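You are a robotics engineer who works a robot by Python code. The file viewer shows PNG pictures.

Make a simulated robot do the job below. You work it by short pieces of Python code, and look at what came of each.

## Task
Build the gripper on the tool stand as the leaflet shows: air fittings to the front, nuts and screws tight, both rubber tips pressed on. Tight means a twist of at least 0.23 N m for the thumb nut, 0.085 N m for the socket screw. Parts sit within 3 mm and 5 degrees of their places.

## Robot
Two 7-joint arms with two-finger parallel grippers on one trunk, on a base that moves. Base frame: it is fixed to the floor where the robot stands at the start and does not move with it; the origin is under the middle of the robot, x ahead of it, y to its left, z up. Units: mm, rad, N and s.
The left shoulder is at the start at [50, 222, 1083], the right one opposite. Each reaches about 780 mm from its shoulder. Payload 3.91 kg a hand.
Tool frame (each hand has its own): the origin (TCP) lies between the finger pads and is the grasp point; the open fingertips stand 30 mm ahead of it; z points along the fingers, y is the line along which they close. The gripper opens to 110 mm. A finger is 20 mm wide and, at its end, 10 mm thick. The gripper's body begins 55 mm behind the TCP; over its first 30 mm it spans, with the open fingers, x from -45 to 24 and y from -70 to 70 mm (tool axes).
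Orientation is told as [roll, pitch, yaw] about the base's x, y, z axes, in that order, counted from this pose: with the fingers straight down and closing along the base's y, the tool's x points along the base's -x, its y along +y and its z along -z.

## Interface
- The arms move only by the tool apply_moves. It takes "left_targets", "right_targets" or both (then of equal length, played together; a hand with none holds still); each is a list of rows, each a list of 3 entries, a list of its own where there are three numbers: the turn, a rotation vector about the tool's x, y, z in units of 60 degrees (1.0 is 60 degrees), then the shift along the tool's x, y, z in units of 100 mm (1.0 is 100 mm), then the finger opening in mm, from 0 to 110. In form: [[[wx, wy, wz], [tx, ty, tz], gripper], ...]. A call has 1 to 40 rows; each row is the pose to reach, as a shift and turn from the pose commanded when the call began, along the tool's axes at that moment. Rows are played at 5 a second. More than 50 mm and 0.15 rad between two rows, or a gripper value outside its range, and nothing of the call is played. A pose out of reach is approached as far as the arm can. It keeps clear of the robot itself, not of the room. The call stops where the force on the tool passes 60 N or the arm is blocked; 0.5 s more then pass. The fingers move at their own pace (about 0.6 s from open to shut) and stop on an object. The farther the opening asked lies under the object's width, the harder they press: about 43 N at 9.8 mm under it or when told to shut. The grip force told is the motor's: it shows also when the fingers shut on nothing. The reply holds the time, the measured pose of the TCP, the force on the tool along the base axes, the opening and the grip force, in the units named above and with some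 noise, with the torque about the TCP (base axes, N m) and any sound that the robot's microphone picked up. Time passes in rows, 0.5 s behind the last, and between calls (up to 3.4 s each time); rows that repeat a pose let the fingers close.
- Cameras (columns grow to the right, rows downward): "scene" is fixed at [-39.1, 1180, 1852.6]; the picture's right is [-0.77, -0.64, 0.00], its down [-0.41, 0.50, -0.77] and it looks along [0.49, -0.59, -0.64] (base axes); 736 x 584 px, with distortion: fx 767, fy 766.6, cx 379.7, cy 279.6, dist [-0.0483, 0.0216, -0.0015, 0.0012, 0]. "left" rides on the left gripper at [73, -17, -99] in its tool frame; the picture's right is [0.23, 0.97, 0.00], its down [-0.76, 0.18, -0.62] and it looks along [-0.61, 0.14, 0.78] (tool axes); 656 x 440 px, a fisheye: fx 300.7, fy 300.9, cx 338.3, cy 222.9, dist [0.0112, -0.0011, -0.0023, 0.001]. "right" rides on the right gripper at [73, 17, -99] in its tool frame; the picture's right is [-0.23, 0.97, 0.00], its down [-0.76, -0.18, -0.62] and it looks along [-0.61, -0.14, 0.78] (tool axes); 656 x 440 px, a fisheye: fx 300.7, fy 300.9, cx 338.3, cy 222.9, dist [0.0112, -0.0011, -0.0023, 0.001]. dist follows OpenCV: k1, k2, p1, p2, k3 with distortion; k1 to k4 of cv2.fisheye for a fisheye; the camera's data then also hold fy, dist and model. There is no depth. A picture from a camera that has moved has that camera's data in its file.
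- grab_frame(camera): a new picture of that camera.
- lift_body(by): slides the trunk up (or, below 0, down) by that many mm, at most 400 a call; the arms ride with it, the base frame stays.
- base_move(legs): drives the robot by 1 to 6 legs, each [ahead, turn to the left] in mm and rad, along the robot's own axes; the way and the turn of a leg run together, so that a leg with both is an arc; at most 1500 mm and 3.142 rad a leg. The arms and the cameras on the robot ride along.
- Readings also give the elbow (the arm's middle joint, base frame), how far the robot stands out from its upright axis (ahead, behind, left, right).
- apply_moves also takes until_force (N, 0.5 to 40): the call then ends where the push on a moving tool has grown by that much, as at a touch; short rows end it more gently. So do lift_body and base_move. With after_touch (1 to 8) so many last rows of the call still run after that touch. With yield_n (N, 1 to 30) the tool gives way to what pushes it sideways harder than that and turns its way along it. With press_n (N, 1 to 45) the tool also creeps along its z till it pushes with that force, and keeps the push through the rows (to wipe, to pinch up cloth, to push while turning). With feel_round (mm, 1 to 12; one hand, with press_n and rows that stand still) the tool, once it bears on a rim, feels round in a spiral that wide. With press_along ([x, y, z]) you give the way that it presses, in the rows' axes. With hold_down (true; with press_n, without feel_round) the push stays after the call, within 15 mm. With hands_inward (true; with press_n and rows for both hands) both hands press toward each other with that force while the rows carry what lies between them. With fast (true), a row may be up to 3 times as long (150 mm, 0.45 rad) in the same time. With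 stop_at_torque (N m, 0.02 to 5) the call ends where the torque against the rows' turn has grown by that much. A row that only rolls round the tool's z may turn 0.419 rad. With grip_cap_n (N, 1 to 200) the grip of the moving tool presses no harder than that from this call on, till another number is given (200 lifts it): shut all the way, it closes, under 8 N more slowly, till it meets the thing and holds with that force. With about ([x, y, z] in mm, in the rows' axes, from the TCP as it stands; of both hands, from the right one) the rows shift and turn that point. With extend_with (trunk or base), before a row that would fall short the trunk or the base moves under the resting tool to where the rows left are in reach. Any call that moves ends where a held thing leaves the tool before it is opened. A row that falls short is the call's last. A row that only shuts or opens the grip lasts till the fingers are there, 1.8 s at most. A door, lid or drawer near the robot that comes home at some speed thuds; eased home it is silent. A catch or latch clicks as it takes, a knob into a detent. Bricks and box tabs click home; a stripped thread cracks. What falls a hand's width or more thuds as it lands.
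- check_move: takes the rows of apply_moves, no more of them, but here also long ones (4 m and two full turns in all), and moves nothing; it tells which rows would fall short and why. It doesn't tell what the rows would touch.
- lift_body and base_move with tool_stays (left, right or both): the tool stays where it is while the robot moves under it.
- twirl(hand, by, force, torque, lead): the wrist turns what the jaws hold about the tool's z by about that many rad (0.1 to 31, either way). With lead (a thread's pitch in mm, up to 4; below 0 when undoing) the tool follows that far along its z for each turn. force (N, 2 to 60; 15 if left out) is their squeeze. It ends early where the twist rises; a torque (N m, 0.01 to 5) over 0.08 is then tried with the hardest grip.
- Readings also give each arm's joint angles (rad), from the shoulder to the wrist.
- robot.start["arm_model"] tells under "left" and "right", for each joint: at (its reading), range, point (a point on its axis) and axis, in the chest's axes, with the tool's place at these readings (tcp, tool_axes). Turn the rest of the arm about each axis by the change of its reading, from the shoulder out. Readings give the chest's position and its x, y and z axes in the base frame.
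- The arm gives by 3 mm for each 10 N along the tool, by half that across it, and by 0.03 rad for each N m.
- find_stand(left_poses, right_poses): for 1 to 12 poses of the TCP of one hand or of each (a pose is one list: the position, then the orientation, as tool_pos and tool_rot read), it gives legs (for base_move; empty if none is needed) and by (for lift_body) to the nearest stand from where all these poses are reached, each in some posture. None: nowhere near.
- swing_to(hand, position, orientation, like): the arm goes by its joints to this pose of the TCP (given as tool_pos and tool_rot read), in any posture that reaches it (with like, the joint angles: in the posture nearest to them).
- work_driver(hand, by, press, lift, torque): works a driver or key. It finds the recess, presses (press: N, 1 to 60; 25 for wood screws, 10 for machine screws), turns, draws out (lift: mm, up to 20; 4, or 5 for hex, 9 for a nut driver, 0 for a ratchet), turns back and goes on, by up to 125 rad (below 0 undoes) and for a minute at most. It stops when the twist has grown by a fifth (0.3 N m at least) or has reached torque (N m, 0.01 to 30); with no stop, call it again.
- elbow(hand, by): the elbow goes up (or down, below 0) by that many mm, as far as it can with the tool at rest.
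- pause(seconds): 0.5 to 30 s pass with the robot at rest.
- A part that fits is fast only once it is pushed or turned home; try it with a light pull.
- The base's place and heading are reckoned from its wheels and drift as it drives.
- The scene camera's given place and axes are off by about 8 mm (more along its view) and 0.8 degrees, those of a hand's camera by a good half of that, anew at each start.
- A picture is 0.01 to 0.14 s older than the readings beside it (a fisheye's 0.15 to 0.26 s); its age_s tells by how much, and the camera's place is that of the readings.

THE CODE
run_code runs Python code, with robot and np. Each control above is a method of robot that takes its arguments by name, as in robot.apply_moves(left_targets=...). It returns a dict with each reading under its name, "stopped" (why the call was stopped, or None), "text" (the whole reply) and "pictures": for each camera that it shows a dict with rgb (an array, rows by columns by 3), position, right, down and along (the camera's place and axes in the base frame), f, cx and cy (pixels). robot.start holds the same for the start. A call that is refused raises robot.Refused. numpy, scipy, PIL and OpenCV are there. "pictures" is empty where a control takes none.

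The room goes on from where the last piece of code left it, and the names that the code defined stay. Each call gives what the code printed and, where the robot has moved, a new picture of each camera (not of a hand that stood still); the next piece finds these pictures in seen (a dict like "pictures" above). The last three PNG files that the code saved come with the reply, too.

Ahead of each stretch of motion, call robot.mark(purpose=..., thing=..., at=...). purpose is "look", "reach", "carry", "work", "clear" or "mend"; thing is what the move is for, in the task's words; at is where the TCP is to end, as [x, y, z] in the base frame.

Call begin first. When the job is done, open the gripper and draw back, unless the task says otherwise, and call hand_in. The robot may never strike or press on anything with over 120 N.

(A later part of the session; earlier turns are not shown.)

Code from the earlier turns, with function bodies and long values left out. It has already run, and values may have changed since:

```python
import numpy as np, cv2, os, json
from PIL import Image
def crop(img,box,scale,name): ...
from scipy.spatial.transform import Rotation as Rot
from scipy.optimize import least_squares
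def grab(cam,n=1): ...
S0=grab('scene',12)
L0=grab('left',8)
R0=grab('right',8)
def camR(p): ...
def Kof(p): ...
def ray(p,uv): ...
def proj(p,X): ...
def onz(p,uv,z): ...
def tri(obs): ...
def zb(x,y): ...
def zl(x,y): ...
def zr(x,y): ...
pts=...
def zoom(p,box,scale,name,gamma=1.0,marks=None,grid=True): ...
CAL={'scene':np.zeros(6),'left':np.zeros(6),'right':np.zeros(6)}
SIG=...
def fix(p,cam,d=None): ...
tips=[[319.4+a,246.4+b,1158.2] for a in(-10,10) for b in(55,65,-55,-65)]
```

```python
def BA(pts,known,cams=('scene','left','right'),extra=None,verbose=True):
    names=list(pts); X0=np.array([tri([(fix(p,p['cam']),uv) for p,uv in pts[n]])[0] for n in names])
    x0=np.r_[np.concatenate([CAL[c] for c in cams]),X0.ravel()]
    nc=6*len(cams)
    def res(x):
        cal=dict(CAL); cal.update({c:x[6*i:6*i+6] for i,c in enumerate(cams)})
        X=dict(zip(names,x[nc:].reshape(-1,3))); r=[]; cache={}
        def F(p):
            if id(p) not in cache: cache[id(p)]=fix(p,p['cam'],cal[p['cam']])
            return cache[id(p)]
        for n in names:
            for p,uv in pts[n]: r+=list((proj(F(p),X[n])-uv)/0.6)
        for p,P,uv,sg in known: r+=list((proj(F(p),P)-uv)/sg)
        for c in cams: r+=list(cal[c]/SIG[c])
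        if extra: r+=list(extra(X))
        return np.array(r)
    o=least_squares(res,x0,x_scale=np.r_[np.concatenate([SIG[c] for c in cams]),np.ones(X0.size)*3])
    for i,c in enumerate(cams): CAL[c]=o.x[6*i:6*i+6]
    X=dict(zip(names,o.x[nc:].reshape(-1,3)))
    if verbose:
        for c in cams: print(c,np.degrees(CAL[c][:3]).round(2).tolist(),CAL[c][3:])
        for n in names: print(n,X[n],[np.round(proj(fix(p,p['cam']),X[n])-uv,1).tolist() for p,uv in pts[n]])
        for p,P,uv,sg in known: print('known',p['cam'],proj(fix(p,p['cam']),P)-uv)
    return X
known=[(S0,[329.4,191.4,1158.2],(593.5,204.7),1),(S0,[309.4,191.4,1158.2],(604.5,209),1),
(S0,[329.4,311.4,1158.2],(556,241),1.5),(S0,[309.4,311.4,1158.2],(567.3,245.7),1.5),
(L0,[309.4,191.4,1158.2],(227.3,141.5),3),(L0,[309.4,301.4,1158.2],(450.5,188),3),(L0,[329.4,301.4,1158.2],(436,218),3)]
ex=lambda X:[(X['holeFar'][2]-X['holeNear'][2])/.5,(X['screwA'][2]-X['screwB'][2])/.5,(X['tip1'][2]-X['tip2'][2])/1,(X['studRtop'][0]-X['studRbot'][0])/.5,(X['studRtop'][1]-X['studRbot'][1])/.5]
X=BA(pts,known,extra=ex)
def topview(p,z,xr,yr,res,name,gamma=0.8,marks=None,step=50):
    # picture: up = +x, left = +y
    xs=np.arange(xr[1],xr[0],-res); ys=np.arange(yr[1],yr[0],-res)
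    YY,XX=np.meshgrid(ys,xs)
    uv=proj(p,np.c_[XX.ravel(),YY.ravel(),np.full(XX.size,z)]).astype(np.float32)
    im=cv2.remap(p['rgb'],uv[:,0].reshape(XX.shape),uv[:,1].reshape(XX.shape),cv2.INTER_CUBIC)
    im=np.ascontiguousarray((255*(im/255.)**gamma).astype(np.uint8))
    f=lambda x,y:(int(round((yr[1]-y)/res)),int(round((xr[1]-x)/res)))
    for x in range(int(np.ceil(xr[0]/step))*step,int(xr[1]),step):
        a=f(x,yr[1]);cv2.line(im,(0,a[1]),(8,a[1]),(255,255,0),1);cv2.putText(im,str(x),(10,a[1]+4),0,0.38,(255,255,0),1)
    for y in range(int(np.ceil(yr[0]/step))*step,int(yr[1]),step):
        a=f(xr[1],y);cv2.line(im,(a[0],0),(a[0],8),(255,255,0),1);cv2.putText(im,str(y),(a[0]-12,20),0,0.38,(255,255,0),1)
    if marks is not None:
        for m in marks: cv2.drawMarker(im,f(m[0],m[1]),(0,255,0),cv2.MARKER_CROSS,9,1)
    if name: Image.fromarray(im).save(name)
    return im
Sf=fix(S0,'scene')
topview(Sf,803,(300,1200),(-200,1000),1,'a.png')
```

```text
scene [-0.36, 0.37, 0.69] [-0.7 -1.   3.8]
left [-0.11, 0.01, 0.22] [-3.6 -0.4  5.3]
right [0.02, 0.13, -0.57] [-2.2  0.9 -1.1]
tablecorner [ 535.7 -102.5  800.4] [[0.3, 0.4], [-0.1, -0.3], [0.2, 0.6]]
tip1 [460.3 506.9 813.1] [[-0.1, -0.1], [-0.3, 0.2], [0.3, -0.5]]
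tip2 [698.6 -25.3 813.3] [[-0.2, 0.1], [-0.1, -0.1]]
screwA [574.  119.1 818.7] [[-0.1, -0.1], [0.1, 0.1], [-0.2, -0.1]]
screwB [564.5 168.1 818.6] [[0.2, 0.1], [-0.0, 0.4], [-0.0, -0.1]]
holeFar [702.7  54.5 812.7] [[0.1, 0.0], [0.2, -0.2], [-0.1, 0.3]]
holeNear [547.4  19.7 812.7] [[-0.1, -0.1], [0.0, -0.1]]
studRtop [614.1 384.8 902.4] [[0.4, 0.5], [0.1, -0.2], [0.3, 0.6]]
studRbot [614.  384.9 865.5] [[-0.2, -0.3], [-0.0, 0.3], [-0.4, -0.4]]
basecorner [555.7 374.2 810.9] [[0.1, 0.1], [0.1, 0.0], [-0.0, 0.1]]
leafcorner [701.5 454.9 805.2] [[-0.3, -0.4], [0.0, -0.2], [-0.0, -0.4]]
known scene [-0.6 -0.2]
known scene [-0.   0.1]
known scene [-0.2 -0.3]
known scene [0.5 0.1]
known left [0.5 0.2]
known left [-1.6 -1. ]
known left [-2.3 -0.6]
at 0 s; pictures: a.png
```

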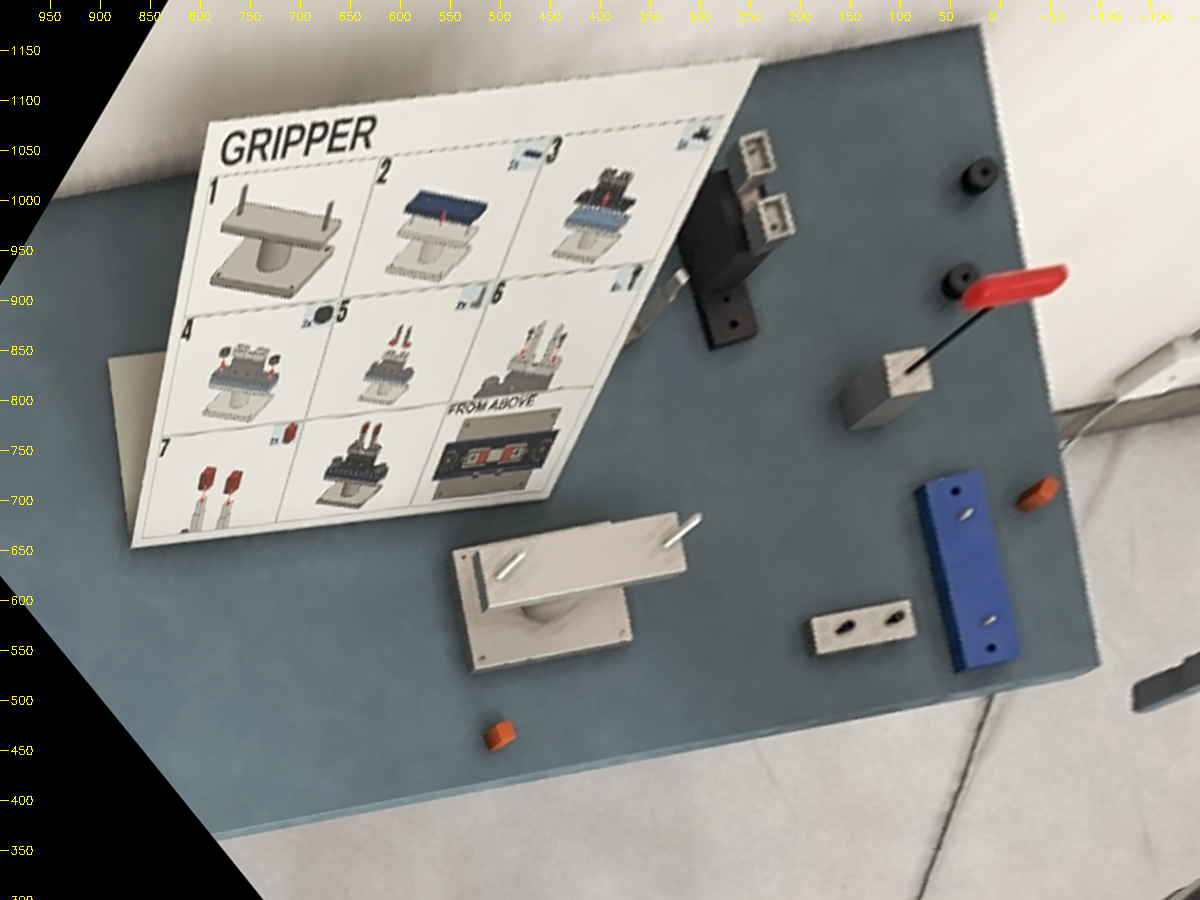

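```python
def show(r):
    print(r['text'])
Q={'nutfar':[1015,28,830],'nutnear':[912,45,830],'body':[950,300,860],'fing':[850,370,850],'plate':[625,37,830],'stand':[602,464,950],'key':[800,122,930],'tip1':[460,507,830]}
for k,v in Q.items():
    for h in('left','right'):
        try:
            r=robot.find_stand(**{h+'_poses':[v+[0,0,0.19]]})
            print(k,h,{a:b for a,b in r.items() if a not in('pictures','text','stopped')})
        except Exception as e: print(k,h,e)
print(r['text'])
```

```text
nutfar left {'legs': [[0.0, -0.518], [604.7, 0.0], [0.0, 0.518]], 'by': 0.0}
nutfar right {'legs': [[375.0, 0.0], [0.0, 1.047]], 'by': -200.0}
nutnear left {'legs': [[0.0, -0.244], [309.2, 0.0], [0.0, -0.279]], 'by': 0.0}
nutnear right {'legs': [[0.0, 0.464], [335.4, 0.0], [0.0, 0.059]], 'by': 0.0}
body left {'legs': [[0.0, 0.197], [382.4, 0.0], [0.0, -0.721]], 'by': -200.0}
body right {'legs': [[0.0, 0.244], [309.2, 0.0], [0.0, 1.326]], 'by': 0.0}
fing left {'legs': [[0.0, 0.244], [309.2, 0.0], [0.0, -0.506]], 'by': 0.0}
fing right {'legs': [[0.0, 0.983], [540.8, 0.0], [0.0, -0.721]], 'by': 0.0}
plate left {'legs': [[150.0, 0.0]], 'by': 0.0}
plate right {'legs': [[0.0, 0.464], [167.7, 0.0], [0.0, -0.464]], 'by': 0.0}
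stand left {'legs': [[0.0, 0.464], [167.7, 0.0], [0.0, -0.464]], 'by': 0.0}
stand right {'legs': [[0.0, 1.03], [437.3, 0.0], [0.0, -1.03]], 'by': 0.0}
key left {'legs': [[300.0, 0.0]], 'by': 0.0}
key right {'legs': [[0.0, 0.644], [375.0, 0.0], [0.0, -0.644]], 'by': 0.0}
tip1 left {'legs': [[75.0, 0.0]], 'by': 0.0}
tip1 right {'legs': [[0.0, 1.19], [403.9, 0.0], [0.0, -1.19]], 'by': 0.0}
legs: [[0.0, 1.19], [403.9, 0.0], [0.0, -1.19]]
by: 0.0
at 0 s; pictures: scene
```

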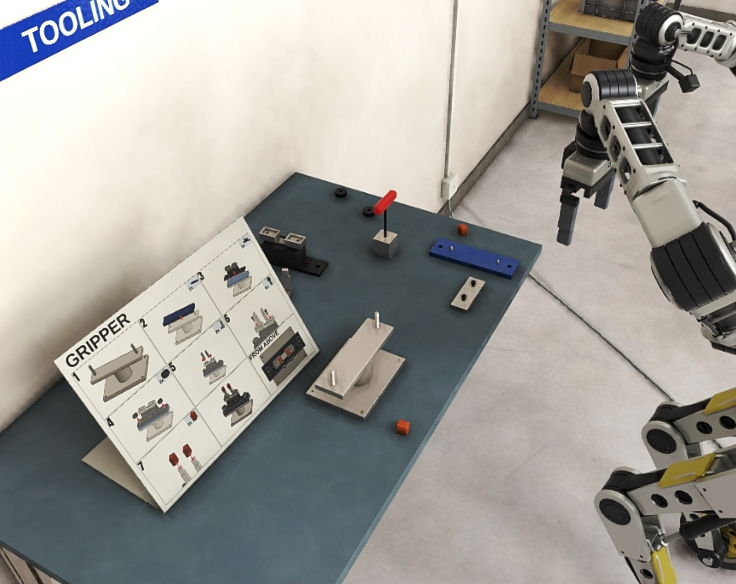

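```python
import time
AM=robot.start['arm_model']
def fk(h,q):
    m=AM[h]; R=np.eye(3); t=np.zeros(3); P=[]
    for i in range(7):
        a=np.array(m['axis'][i]);a=a/np.linalg.norm(a); p=np.array(m['point'][i])
        P.append(R@p+t)
        Ri=Rot.from_rotvec(a*(q[i]-m['at'][i])).as_matrix()
        t=R@(p-Ri@p)+t; R=R@Ri
    return R@np.array(m['tcp'])+t, R@np.array(m['tool_axes']).T, P
R00=np.diag([-1.,1,-1])
def rpy2R(r): return Rot.from_euler('xyz',r).as_matrix()@R00
def R2rpy(R): return Rot.from_matrix(R@R00.T).as_euler('xyz')
TH=np.radians(10.8); C0=np.array([535.7,-102.5]); U=np.array([np.cos(TH),np.sin(TH)]); V=np.array([-np.sin(TH),np.cos(TH)])
def uv_(p): d=np.array(p[:2])-C0; return np.array([d@U,d@V])
def xy_(u,v): return C0+u*U+v*V
Sf=fix(S0,'scene'); Rf=fix(R0,'right'); Lf=fix(L0,'left')
for n,uv,z in [('nutfar',(340.7,190.6),813),('nutnear',(368.8,209.6),813),('bodyhole',(317.4,265.8),806),('bodypinhole',(306.6,262.9),806),('flc1',(319.3,275.2),806),('flc2',(328,262.3),806),
  ('keyblock_fl',(388.7,258.5),800),('leafBL',(164.5,513),805),('leafBR',(319,351),805),('leafsupL',(82.5,460),801),('fingerfoot',(290,296),800),('backcorner',(295.7,171.5),800)]:
    P=onz(Sf,uv,z); print(n,P,uv_(P))
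P,e=tri([(Sf,(285,268.7)),(Rf,(576.5,276.5))]);print('fingertop?',P,e,uv_(P))
P,e=tri([(Sf,(243,216)),(Rf,(644.5,312))]);print('leaftop',P,e,uv_(P))
print(onz(Rf,(567,245),806),uv_(onz(Rf,(567,245),806)))
P=onz(Rf,(589,245.5),801);print(P,uv_(P))
for uv in [(700,560),(712,560),(680,520)]:
    print(onz(Sf,uv,0),onz(Sf,uv,100))
```

```text
nutfar [1017.9   26.3  813. ] [497.8  36.2]
nutnear [913.7  45.7 813. ] [399.   74.8]
bodyhole [873.6 268.9 806. ] [401.5 301.5]
bodypinhole [898.7 276.1 806. ] [427.5 303.9]
flc1 [849.2 289.7 806. ] [381.4 326.5]
flc2 [863.7 245.7 806. ] [387.5 280.6]
keyblock_fl [773.5 147.8 800. ] [280.5 201.3]
leafBL [650.1 870.2 805. ] [294.6 934.1]
leafBR [699.2 455.9 805. ] [265.3 517.9]
leafsupL [840.2 890.9 801. ] [485.2 918.7]
fingerfoot [856.7 372.2 800. ] [404.2 406.1]
backcorner [1178.6   17.1  800. ] [653.9  -3. ]
fingertop? [869.5 371.6 883.9] [array([-2.8, -6.8]), array([ 0. , -6.1])] [416.7 403.1]
leaftop [ 848.1  470.5 1062.6] [array([-0.1, -0.3]), array([ 0. , -0.3])] [414.3 504.3]
[861.1 385.4 806. ] [411.1 418.3]
[893.8 482.  801. ] [461.3 507. ]
[ -33.1 -151.1    0. ] [-33.3 -79.3 100. ]
[ -58.  -170.5    0. ] [-56.9 -97.7 100. ]
[  56.  -233.4    0. ] [  51.1 -157.1  100. ]
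at 0 s; pictures: none, as the robot has not moved
```

```python
ST={}
def upd(r):
    for k,v in r.items():
        if k not in('pictures','text'): ST[k]=v
upd(robot.start)
def pose(h): return np.array(ST[h+'_tool_pos'],float), rpy2R(ST[h+'_tool_rot'])
CMD={h:(np.array(ST[h+'_tool_pos'],float),rpy2R([0,0,0])) for h in('left','right')}
def row(p0,R0_,p,R,g):
    w=Rot.from_matrix(R0_.T@R).as_rotvec()/np.radians(60); t=R0_.T@(np.array(p)-p0)/100
    return [w.tolist(),t.tolist(),float(g)]
p0,Rr=CMD['right']
for z in (1000,850,750,650):
    rows=[row(p0,Rr,[400,0,z],rpy2R([0,0,np.pi/2]),0)]+[row(p0,Rr,[x,0,z],rpy2R([0,0,np.pi/2]),0) for x in range(300,80,-20)]
    r=robot.check_move(right_targets=rows); print(z,r['text'])
print(r.keys())
```

```text
1000 right hand would fall short: row 1, 2, 9, 10, 11, 12 (row 1: joint 6, 7 at its end (1 is at the shoulder); short by 31.0 mm and 0.262 rad; no clear posture reaches the last pose from here; it does with the base -100.0 mm ahead and 0.0 to the left; with extend_with the robot looks for a place from which the rows are in reach)
850 right hand would fall short: row 1, 2, 9, 10, 11, 12 (row 1: joint 7 at its end (1 is at the shoulder); short by 56.0 mm and 0.279 rad; no clear posture reaches the last pose from here; it does with the base -100.0 mm ahead and 0.0 to the left; with extend_with the robot looks for a place from which the rows are in reach)
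750 right hand would fall short: row 1, 2, 9, 10, 11, 12 (row 1: joint 7 at its end (1 is at the shoulder); short by 71.0 mm and 0.262 rad; no clear posture reaches the last pose from here; it does with the base -100.0 mm ahead and 0.0 to the left; with extend_with the robot looks for a place from which the rows are in reach)
650 right hand would fall short: row 1, 2, 6, 7, 8, 9, 10, 11, 12 (row 1: joint 7 at its end (1 is at the shoulder); short by 86.0 mm and 0.262 rad; no clear posture reaches the last pose from here; it does with the base -100.0 mm ahead and 0.0 to the left and the trunk moved by -150.0; with extend_with the robot looks for a place from which the rows are in reach)
dict_keys(['stopped', 'text', 'right hand would fall short', 'pictures'])
at 0 s; pictures: scene
```

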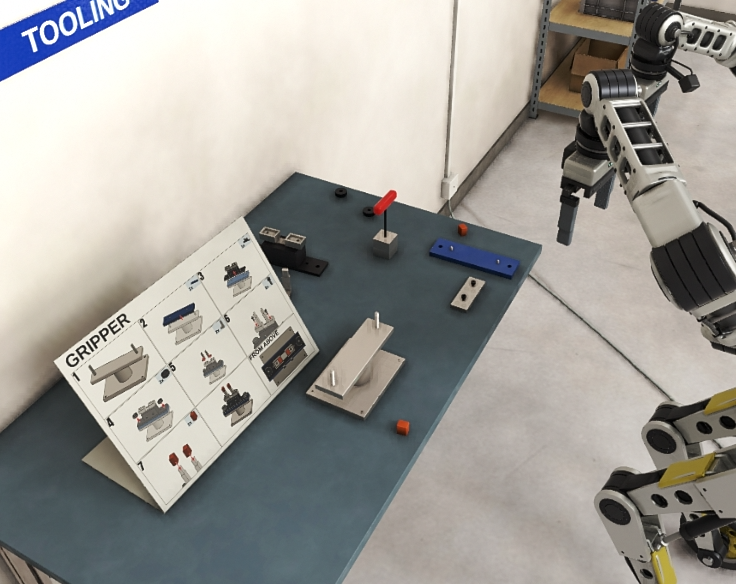

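```python
def ik(h,p,R,q0,w=0.02):
    rg=np.array(AM[h]['range']); q0=np.clip(q0,rg[:,0]+1e-3,rg[:,1]-1e-3)
    def res(q):
        t,Rq,_=fk(h,q); return np.r_[(t-p)/5,Rot.from_matrix(Rq@R.T).as_rotvec()*50,(q-q0)*w]
    o=least_squares(res,q0,bounds=(rg[:,0],rg[:,1]))
    t,Rq,P=fk(h,o.x)
    return o.x,np.linalg.norm(t-p),np.linalg.norm(Rot.from_matrix(Rq@R.T).as_rotvec()),P
def test(h,stand,items,zc=1083.7):
    u,v,hd=stand; hd=np.radians(hd); Rb=Rot.from_euler('z',hd).as_matrix()
    q=np.array(ST[h+'_joint angles'])
    for n,(pu,pv,pz,yaw) in items:
        p=Rb.T@np.array([pu-u,pv-v,pz-zc]); R=Rb.T@rpy2R([0,0,np.radians(yaw)])
        q,e,ea,P=ik(h,p,R,q)
        print(f'{n:10s} e={e:.1f} {ea:.2f}',np.round(q,2).tolist(),'elbow',P[3]+[0,0,zc],'d',round(np.linalg.norm(P[5]-P[1])))
print('A');test('right',(-305,300,30),[('plate hi',(114,120,950,2)),('plate',(114,120,832,2)),('mid',(140,330,980,-45)),('stand hi',(171,544,960,-92)),('stand',(171,544,895,-92))])
for B in [(-205,330,35),(-215,330,50)]:
    print(B);test('right',B,[('body',(481,311,860,7)),('stand',(171,544,935,-92)),('nut',(498,36,832,0)),('studL',(173,624,920,-30)),('nut2',(399,75,832,0)),('studR',(168,464,920,-30)),('f1',(404,400,865,0)),('f2',(490,430,865,0)),('key',(302,171,930,0)),('screw',(79,230,840,0)),('tip2',(174,45,835,0)),('drive',(171,570,1080,0))])
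```

```text
A
plate hi   e=0.0 0.00 [1.95, 1.68, -1.7, 2.32, -1.43, 1.78, -2.0] elbow [  37.7 -520.2 1076.1] d 271
plate      e=0.0 0.00 [1.73, 1.69, -1.97, 2.31, -1.75, 1.4, -2.01] elbow [  34.5 -519.9 1073.4] d 272
mid        e=0.0 0.00 [1.99, 0.87, -1.78, 1.95, -1.29, 1.58, -0.78] elbow [ 240.9 -437.2 1163.2] d 362
stand hi   e=0.0 0.00 [1.84, 0.12, -1.81, 1.05, -1.24, 1.52, -0.12] elbow [ 338.7 -239.1 1157. ] d 526
stand      e=0.0 0.00 [1.73, 0.13, -1.87, 1.09, -1.3, 1.41, -0.1] elbow [ 344.7 -240.7 1126.1] d 522
(-205, 330, 35)
body       e=0.0 0.00 [1.63, 0.83, -1.83, 0.98, -1.42, 1.42, -2.52] elbow [ 265.9 -427.9 1091.1] d 536
stand      e=0.0 0.00 [2.03, 0.3, -2.01, 1.66, -1.15, 1.27, 0.28] elbow [ 314.  -292.6 1203.5] d 424
nut        e=0.0 0.00 [1.51, 1.24, -1.77, 0.79, -1.4, 1.38, -3.0] elbow [ 163.7 -497.8 1073.2] d 556
studL      e=0.0 0.00 [1.77, 0.09, -1.78, 1.27, -1.32, 1.45, -0.86] elbow [ 343.1 -229.5 1138.9] d 495
nut2       e=0.0 0.00 [1.67, 1.58, -1.87, 1.52, -1.56, 1.37, -2.59] elbow [  67.8 -519.9 1079.5] d 452
studR      e=0.0 0.00 [1.84, 0.61, -1.79, 1.98, -1.39, 1.43, -0.67] elbow [ 296.6 -377.3 1147.7] d 354
f1         e=0.0 0.00 [1.67, 0.75, -1.84, 1.27, -1.44, 1.4, -2.03] elbow [ 280.2 -411.1 1101.4] d 495
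f2         e=0.0 0.00 [1.55, 0.31, -1.78, 0.3, -1.37, 1.49, -2.54] elbow [ 339.6 -293.1 1074. ] d 585
key        e=0.0 0.00 [1.72, 1.62, -1.59, 2.04, -1.52, 1.69, -2.11] elbow [  55.5 -520.5 1084.2] d 341
screw      e=52.4 0.16 [1.52, 1.37, -1.89, 2.51, -1.72, 1.4, -1.39] elbow [ 126.5 -510.4 1073.9] d 219
tip2       e=0.0 0.00 [1.43, 2.29, -1.76, 2.38, -1.72, 1.3, -2.43] elbow [-129.9 -459.1 1106.1] d 255
drive      e=0.0 0.00 [2.0, 0.23, -1.55, 1.35, -1.18, 1.77, -1.37] elbow [ 317.8 -269.9 1206.2] d 482
(-215, 330, 50)
body       e=0.0 0.00 [1.71, 1.29, -1.88, 1.23, -1.47, 1.42, -2.47] elbow [ 150.4 -503.  1091.8] d 502
stand      e=0.0 0.00 [1.99, 0.72, -1.94, 1.91, -1.31, 1.39, 0.45] elbow [ 268.8 -404.4 1172.6] d 370
nut        e=4.2 0.02 [2.16, 1.7, -2.27, 0.93, -1.57, 1.43, -3.0] elbow [  38.  -519.4 1060.4] d 542
studL      e=0.0 0.00 [2.02, 0.41, -2.12, 1.58, -1.14, 1.24, -0.77] elbow [ 306.  -326.2 1196.1] d 440
nut2       e=0.0 0.00 [1.68, 1.99, -1.83, 1.57, -1.62, 1.42, -2.68] elbow [ -53.  -501.7 1067.4] d 443
studR      e=0.0 0.00 [1.82, 1.02, -1.75, 2.2, -1.45, 1.52, -0.57] elbow [ 219.  -464.9 1122.9] d 300
f1         e=0.0 0.00 [1.7, 1.21, -1.83, 1.52, -1.52, 1.43, -1.97] elbow [ 172.9 -493.8 1094.2] d 453
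f2         e=0.0 0.00 [1.62, 0.93, -1.79, 0.91, -1.43, 1.44, -2.3] elbow [ 244.4 -448.4 1088.7] d 543
key        e=0.0 0.00 [1.67, 2.07, -1.5, 2.12, -1.53, 1.73, -2.22] elbow [ -74.3 -493.2 1073. ] d 321
screw      e=73.7 0.22 [1.5, 1.99, -1.96, 2.51, -1.71, 1.33, -1.76] elbow [ -54.7 -501.5 1083.7] d 219
tip2       e=0.0 0.00 [0.68, 2.57, -1.78, 2.34, -1.4, 0.56, -2.68] elbow [-103.2 -400.7 1267.2] d 266
drive      e=0.0 0.00 [-0.89, 2.57, 1.25, 1.62, -1.01, 1.63, -1.3] elbow [ 255.5 -368.4 1243. ] d 433
at 0 s; pictures: none, as the robot has not moved
```

```python
LOG=[]
def rep(r):
    upd(r); LOG.append({k:v for k,v in r.items() if k!='pictures'}); print(r['text'])
robot.mark(purpose='reach',thing='blue adapter plate',at=[625,37,832])
r=robot.base_move(legs=[[20,0.6],[206,0.112]]); rep(r)
```

```text
clock: 3.5
left_tool_pos: [259.1, 525.1, 1188.5]
left_tool_rot: [-0.001, 0.003, 0.712]
left_wrist_force: [0.6, 0.5, -0.4]
left_wrist_torque: [-0.02, 0.02, -0.03]
left_gripper_width: 110.1
left_finger_force: 0.0
left_joint angles: [-0.197, 2.346, 0.834, 1.78, -0.686, 1.81, -2.402]
left_elbow: [-20.1, 520.9, 1294.7]
right_tool_pos: [543.0, 306.1, 1155.4]
right_tool_rot: [0.0, 0.0, 0.711]
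right_wrist_force: [-0.1, 0.8, -0.6]
right_wrist_torque: [0.02, -0.02, 0.0]
right_gripper_width: 110.1
right_finger_force: 0.0
right_joint angles: [2.166, 0.483, -1.485, 1.548, -1.025, 1.92, -1.953]
right_elbow: [615.4, 47.1, 1236.1]
trunk travel left (down, up): [-325.0, 157.0]
robot x, y, heading: [179.9, 127.9, 0.716]
stands out: [436.0, 293.0, 499.0, 406.0]
chest position: [180.1, 128.4, 1082.9]
chest axes: [[0.7569, 0.6535, -0.0003], [-0.6535, 0.7569, -0.0001], [0.0002, 0.0003, 1.0]]
at 4 s; pictures: scene, right, left
```

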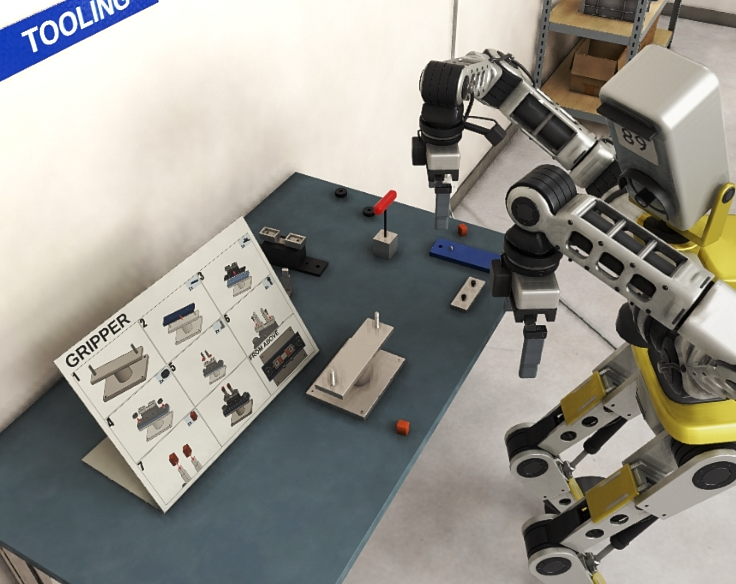

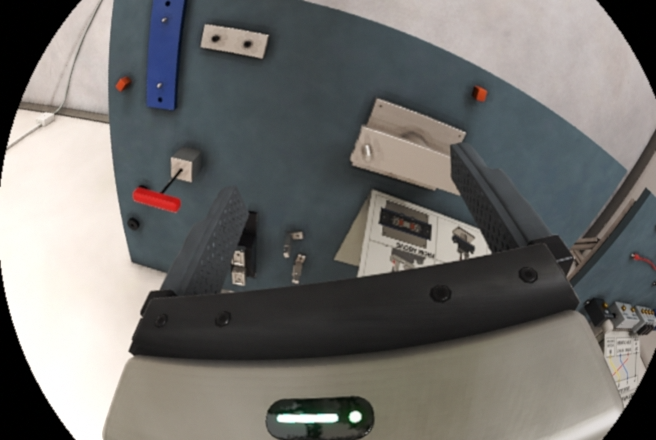

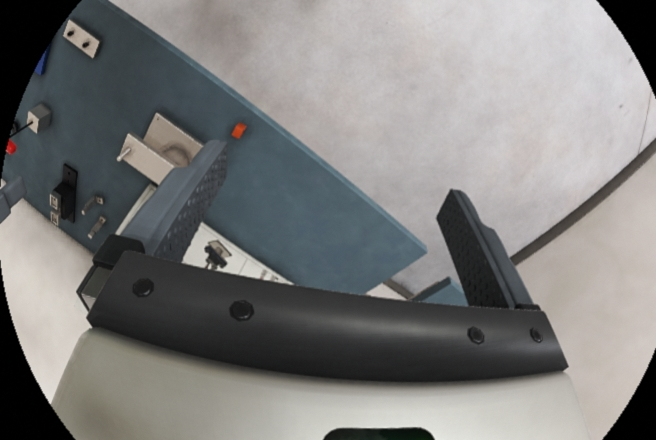

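```python
def G(cam,n=6):
    p=grab(cam,n); p['cam']=cam
    if cam!='scene': p['tool']=pose(cam); p['grip']=ST[cam+'_gripper_width']
    return p
S1=G('scene');L1=G('left');R1=G('right')
for p in(L1,R1):
    t,R=p['tool']; print(R.T@(p['position']-t),(R.T@camR(p).T).T.round(4).tolist())
zoom(R1,(105,0,285,130),7,'a.png',0.7)
zoom(R1,(115,135,335,310),6,'b.png',0.7)
zoom(R1,(335,70,505,220),7,'c.png',0.9)
```

```text
[ 74.3 -16.7 -99.3] [[0.2267, 0.974, 0.0005], [-0.7601, 0.1772, -0.6251], [-0.6089, 0.1413, 0.7805]]
[ 73.1  17.6 -97.6] [[-0.2265, 0.974, -0.0001], [-0.7617, -0.1772, -0.6232], [-0.607, -0.1411, 0.7821]]
at 4 s; pictures: a.png, b.png, c.png
```

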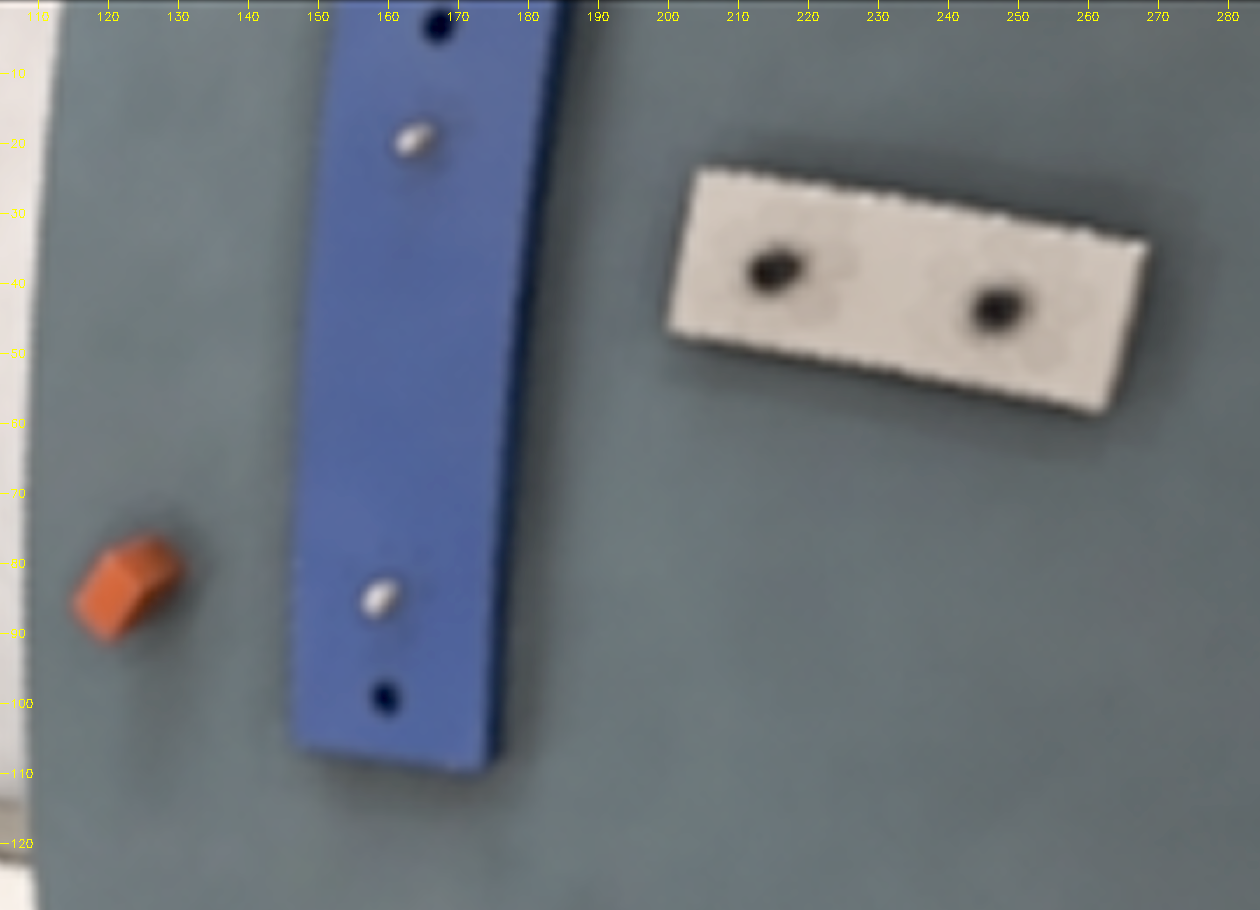

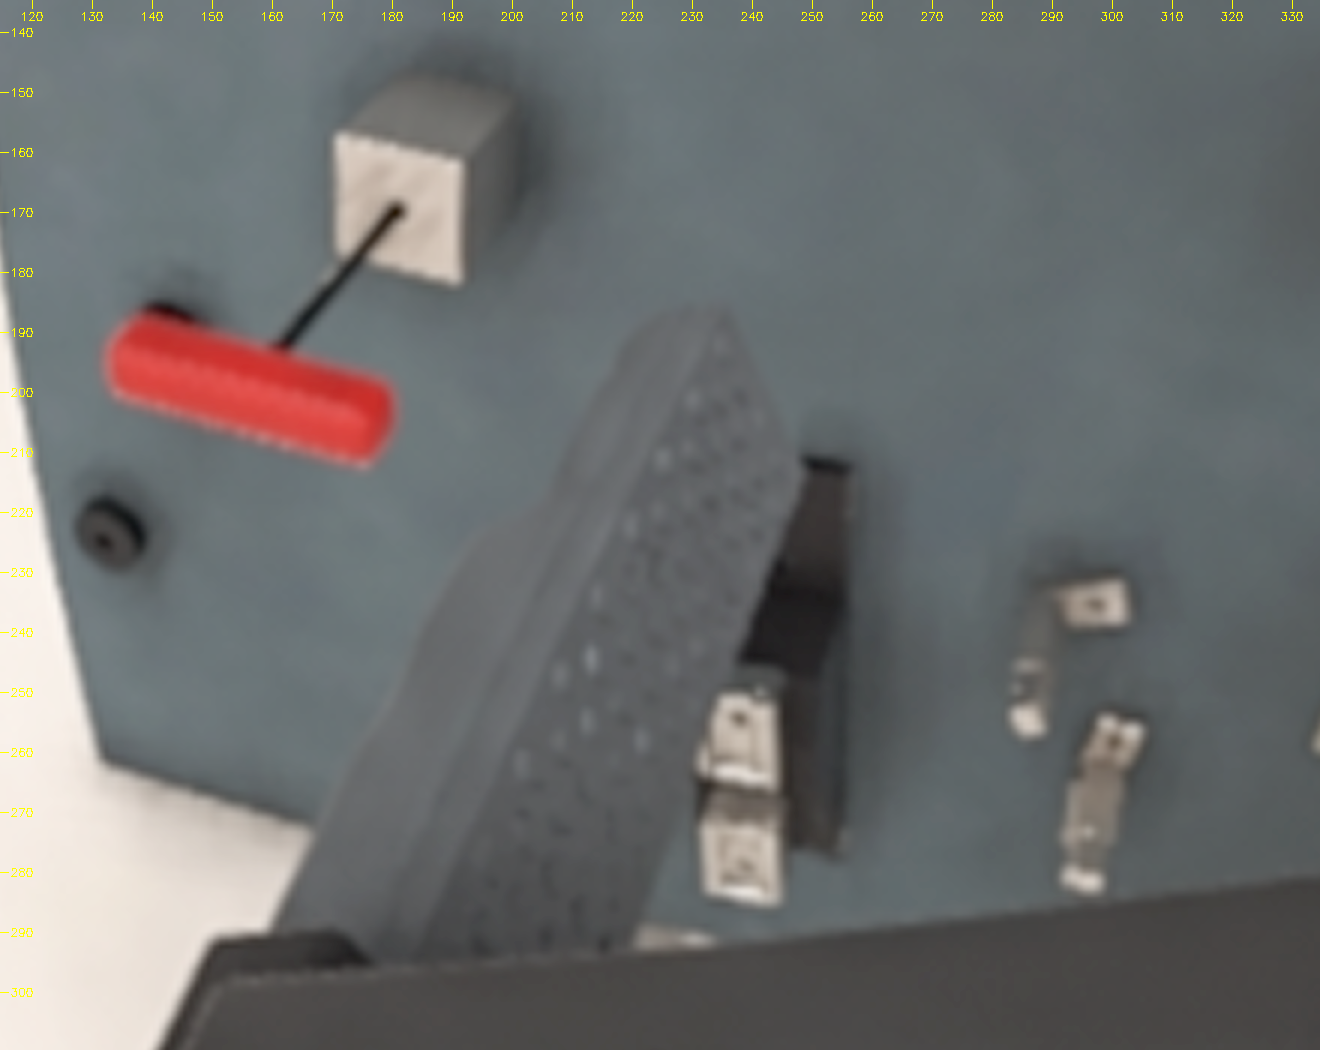

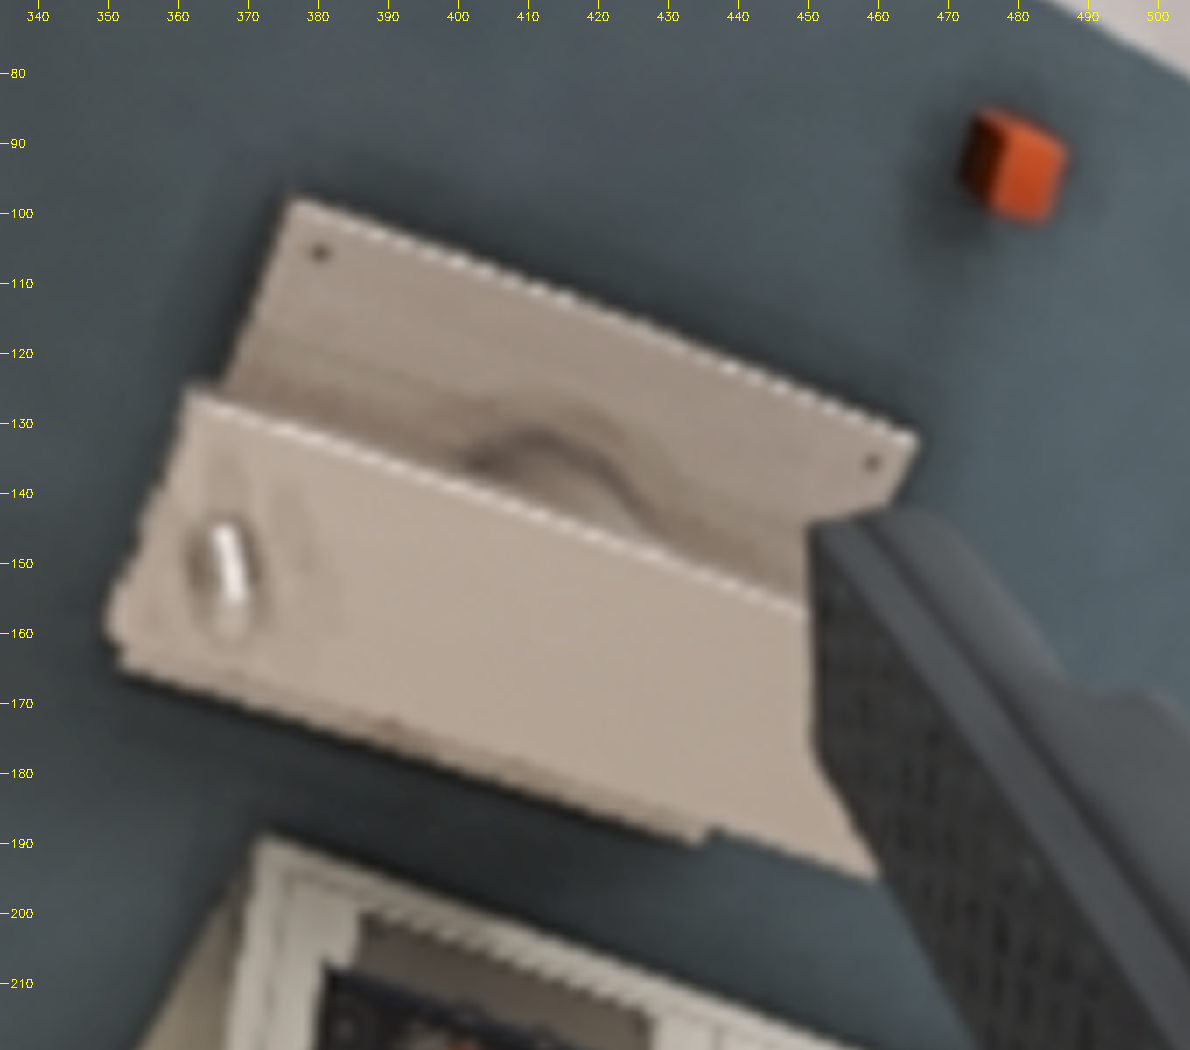

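```python
zoom(L1,(10,90,260,250),5,'a.png',0.7)
Sf=fix(S1,'scene')
cb=np.array([180.1,128.4,0]);Rb=Rot.from_euler('z',0.712).as_matrix()
im=zoom(S1,(490,200,736,584),3,None,0.8)
def rb(x,y,z): return cb+Rb@np.array([x,y,z])
def line(im,box,scale,p,A,B,col):
    P=proj(p,np.linspace(A,B,12)); P=((P-np.array(box[:2])+0.5)*scale-0.5).round().astype(np.int32)
    cv2.polylines(im,[P],False,col,1)
for z,col in((800,(255,0,0)),):
    for x in(0,50,100,150): line(im,(490,200),3,Sf,rb(x,-200,z),rb(x,200,z),col)
    for y in(-200,-100,0,100,200): line(im,(490,200),3,Sf,rb(0,y,z),rb(150,y,z),col)
for x,y in((0,150),(0,200)):
    line(im,(490,200),3,Sf,rb(x,y,500),rb(x,y,900),(0,255,0))
    for z in range(500,901,100): line(im,(490,200),3,Sf,rb(x-10,y,z),rb(x+10,y,z),(0,255,0))
Image.fromarray(im).save('b.png')
zoom(L1,(25,5,115,75),10,'c.png',0.8)
```

```text
at 4 s; pictures: a.png, b.png, c.png
```

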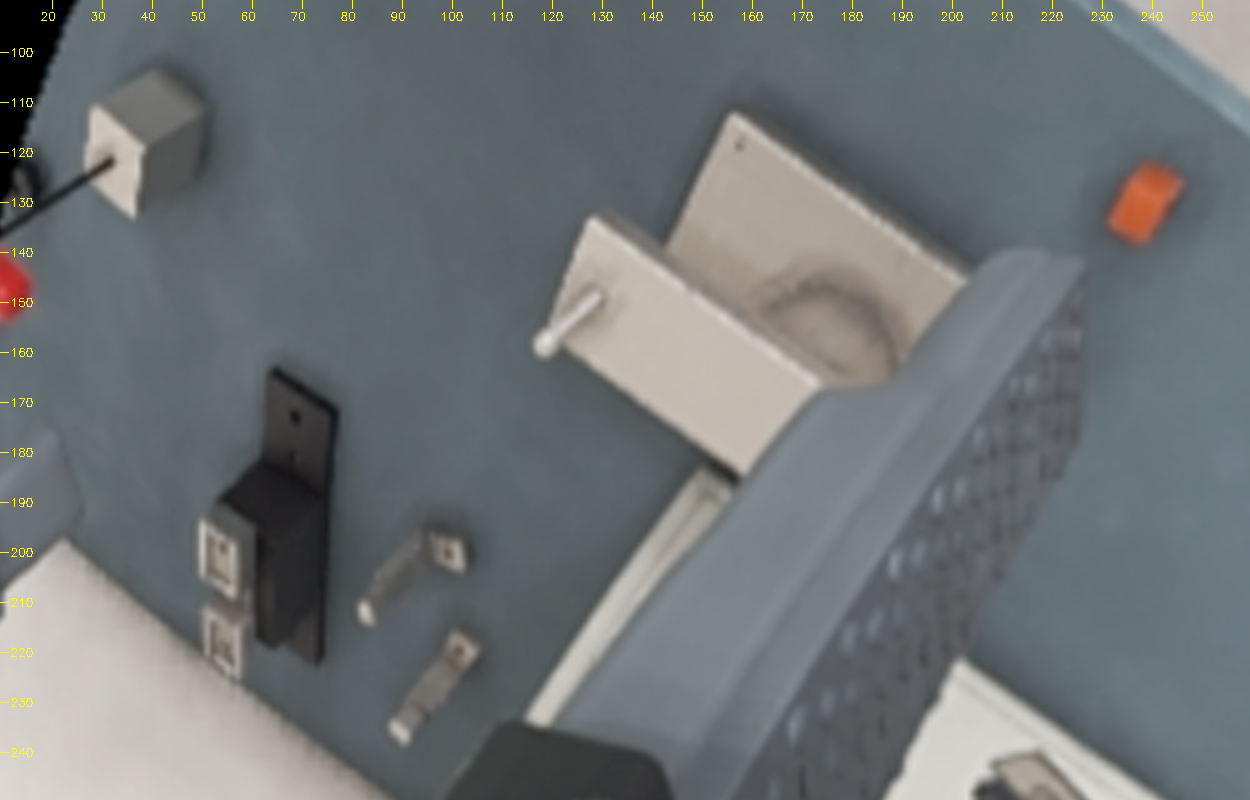

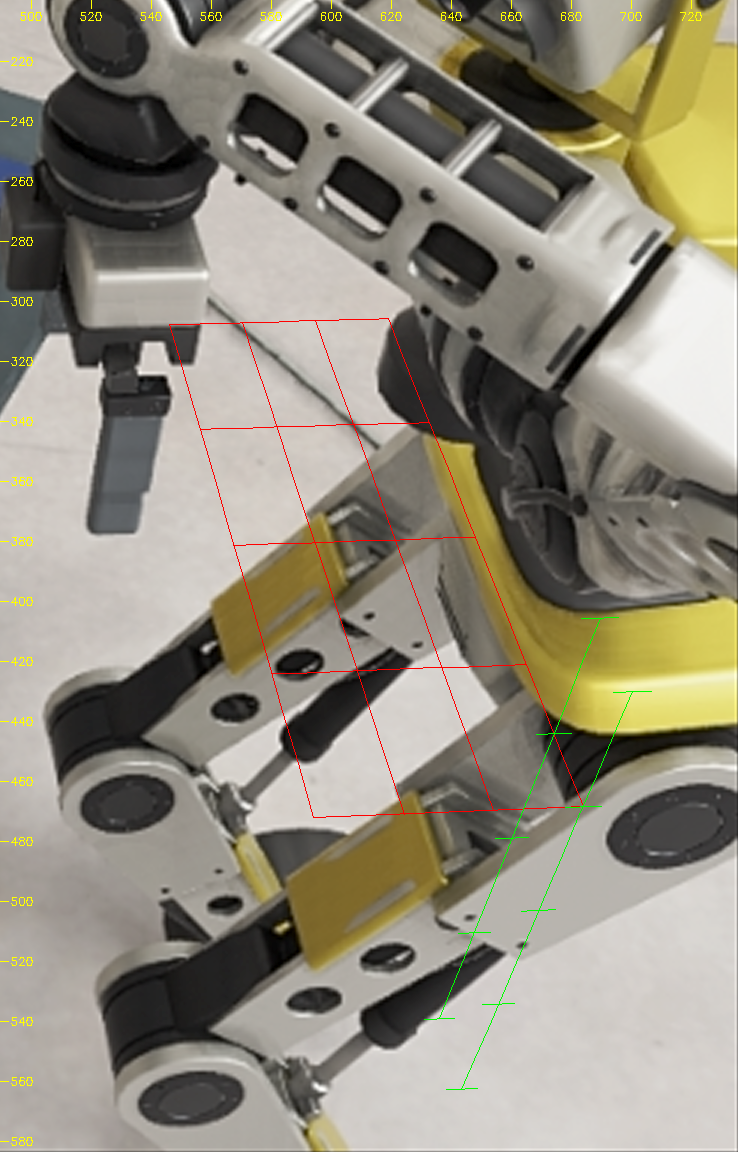

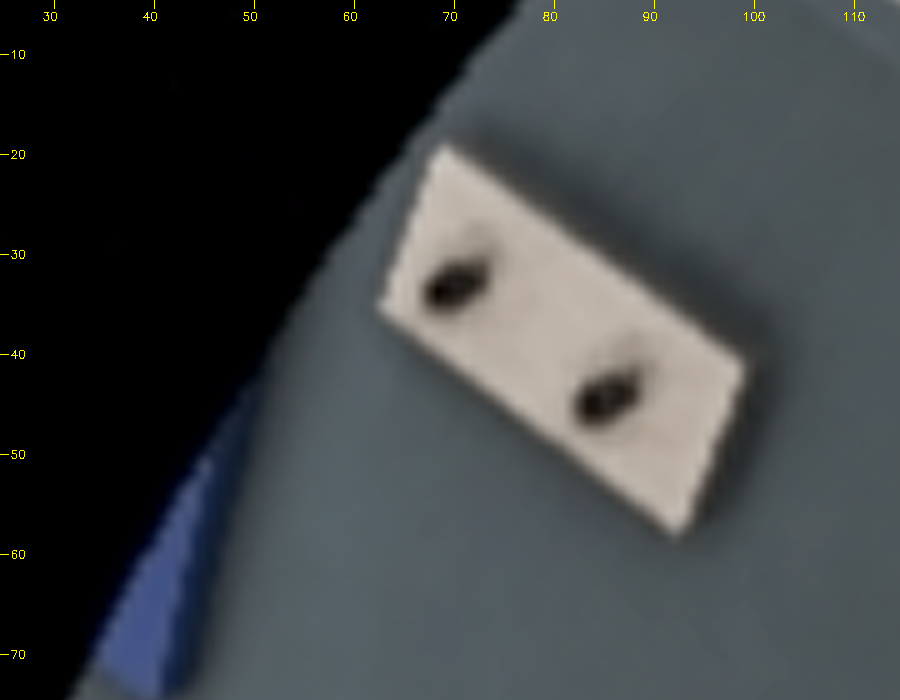

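```python
for a,b in((L0,R0),(L1,R1)):
    print(np.linalg.norm(a['position']-b['position']),camR(a)@(b['position']-a['position']),Rot.from_matrix(camR(a)@camR(b).T).as_rotvec().round(4).tolist())
print(L0['position'],L1['position'],R0['position'],R1['position'])
for rr in (robot.start,ST):
  for h in('left','right'):
    t,R,_=fk(h,rr[h+'_joint angles']); A=np.array(rr['chest axes']).T
    print(h,A@t+rr['chest position'],rr[h+'_tool_pos'])
r=robot.grab_frame(camera='right');print({k:v for k,v in r['pictures']['right'].items() if k!='rgb'}, r['taken'])
```

```text
325.9619763101212 [-324.1  -22.4   27.1] [0.0001, -0.2861, 0.3636]
327.1545353498863 [-325.2  -22.8   26.9] [-0.0005, -0.2847, 0.359]
[ 243.9  232.3 1287.3] [ 213.9  464.2 1288. ] [ 317.3  -83.4 1252.7] [ 476.1  271.7 1253. ]
left [ 319.5  247.8 1188.8] [319.4, 246.4, 1188.2]
right [ 391.7 -100.9 1156. ] [391.2, -101.5, 1155.5]
left [ 259.4  523.9 1187.9] [259.1, 525.1, 1188.5]
right [ 542.4  306.9 1155.4] [543.0, 306.1, 1155.4]
{'position': array([ 476.1,  271.7, 1253. ]), 'right': array([-0.5,  0.9,  0. ]), 'down': array([0.7, 0.4, 0.6]), 'along': array([ 0.6,  0.3, -0.8]), 'f': 300.7, 'cx': 338.3, 'cy': 222.9, 'fy': 300.9, 'dist': array([ 0., -0., -0.,  0.]), 'model': 'fisheye', 'age_s': 0.207}
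at 4 s; pictures: none, as the robot has not moved
```

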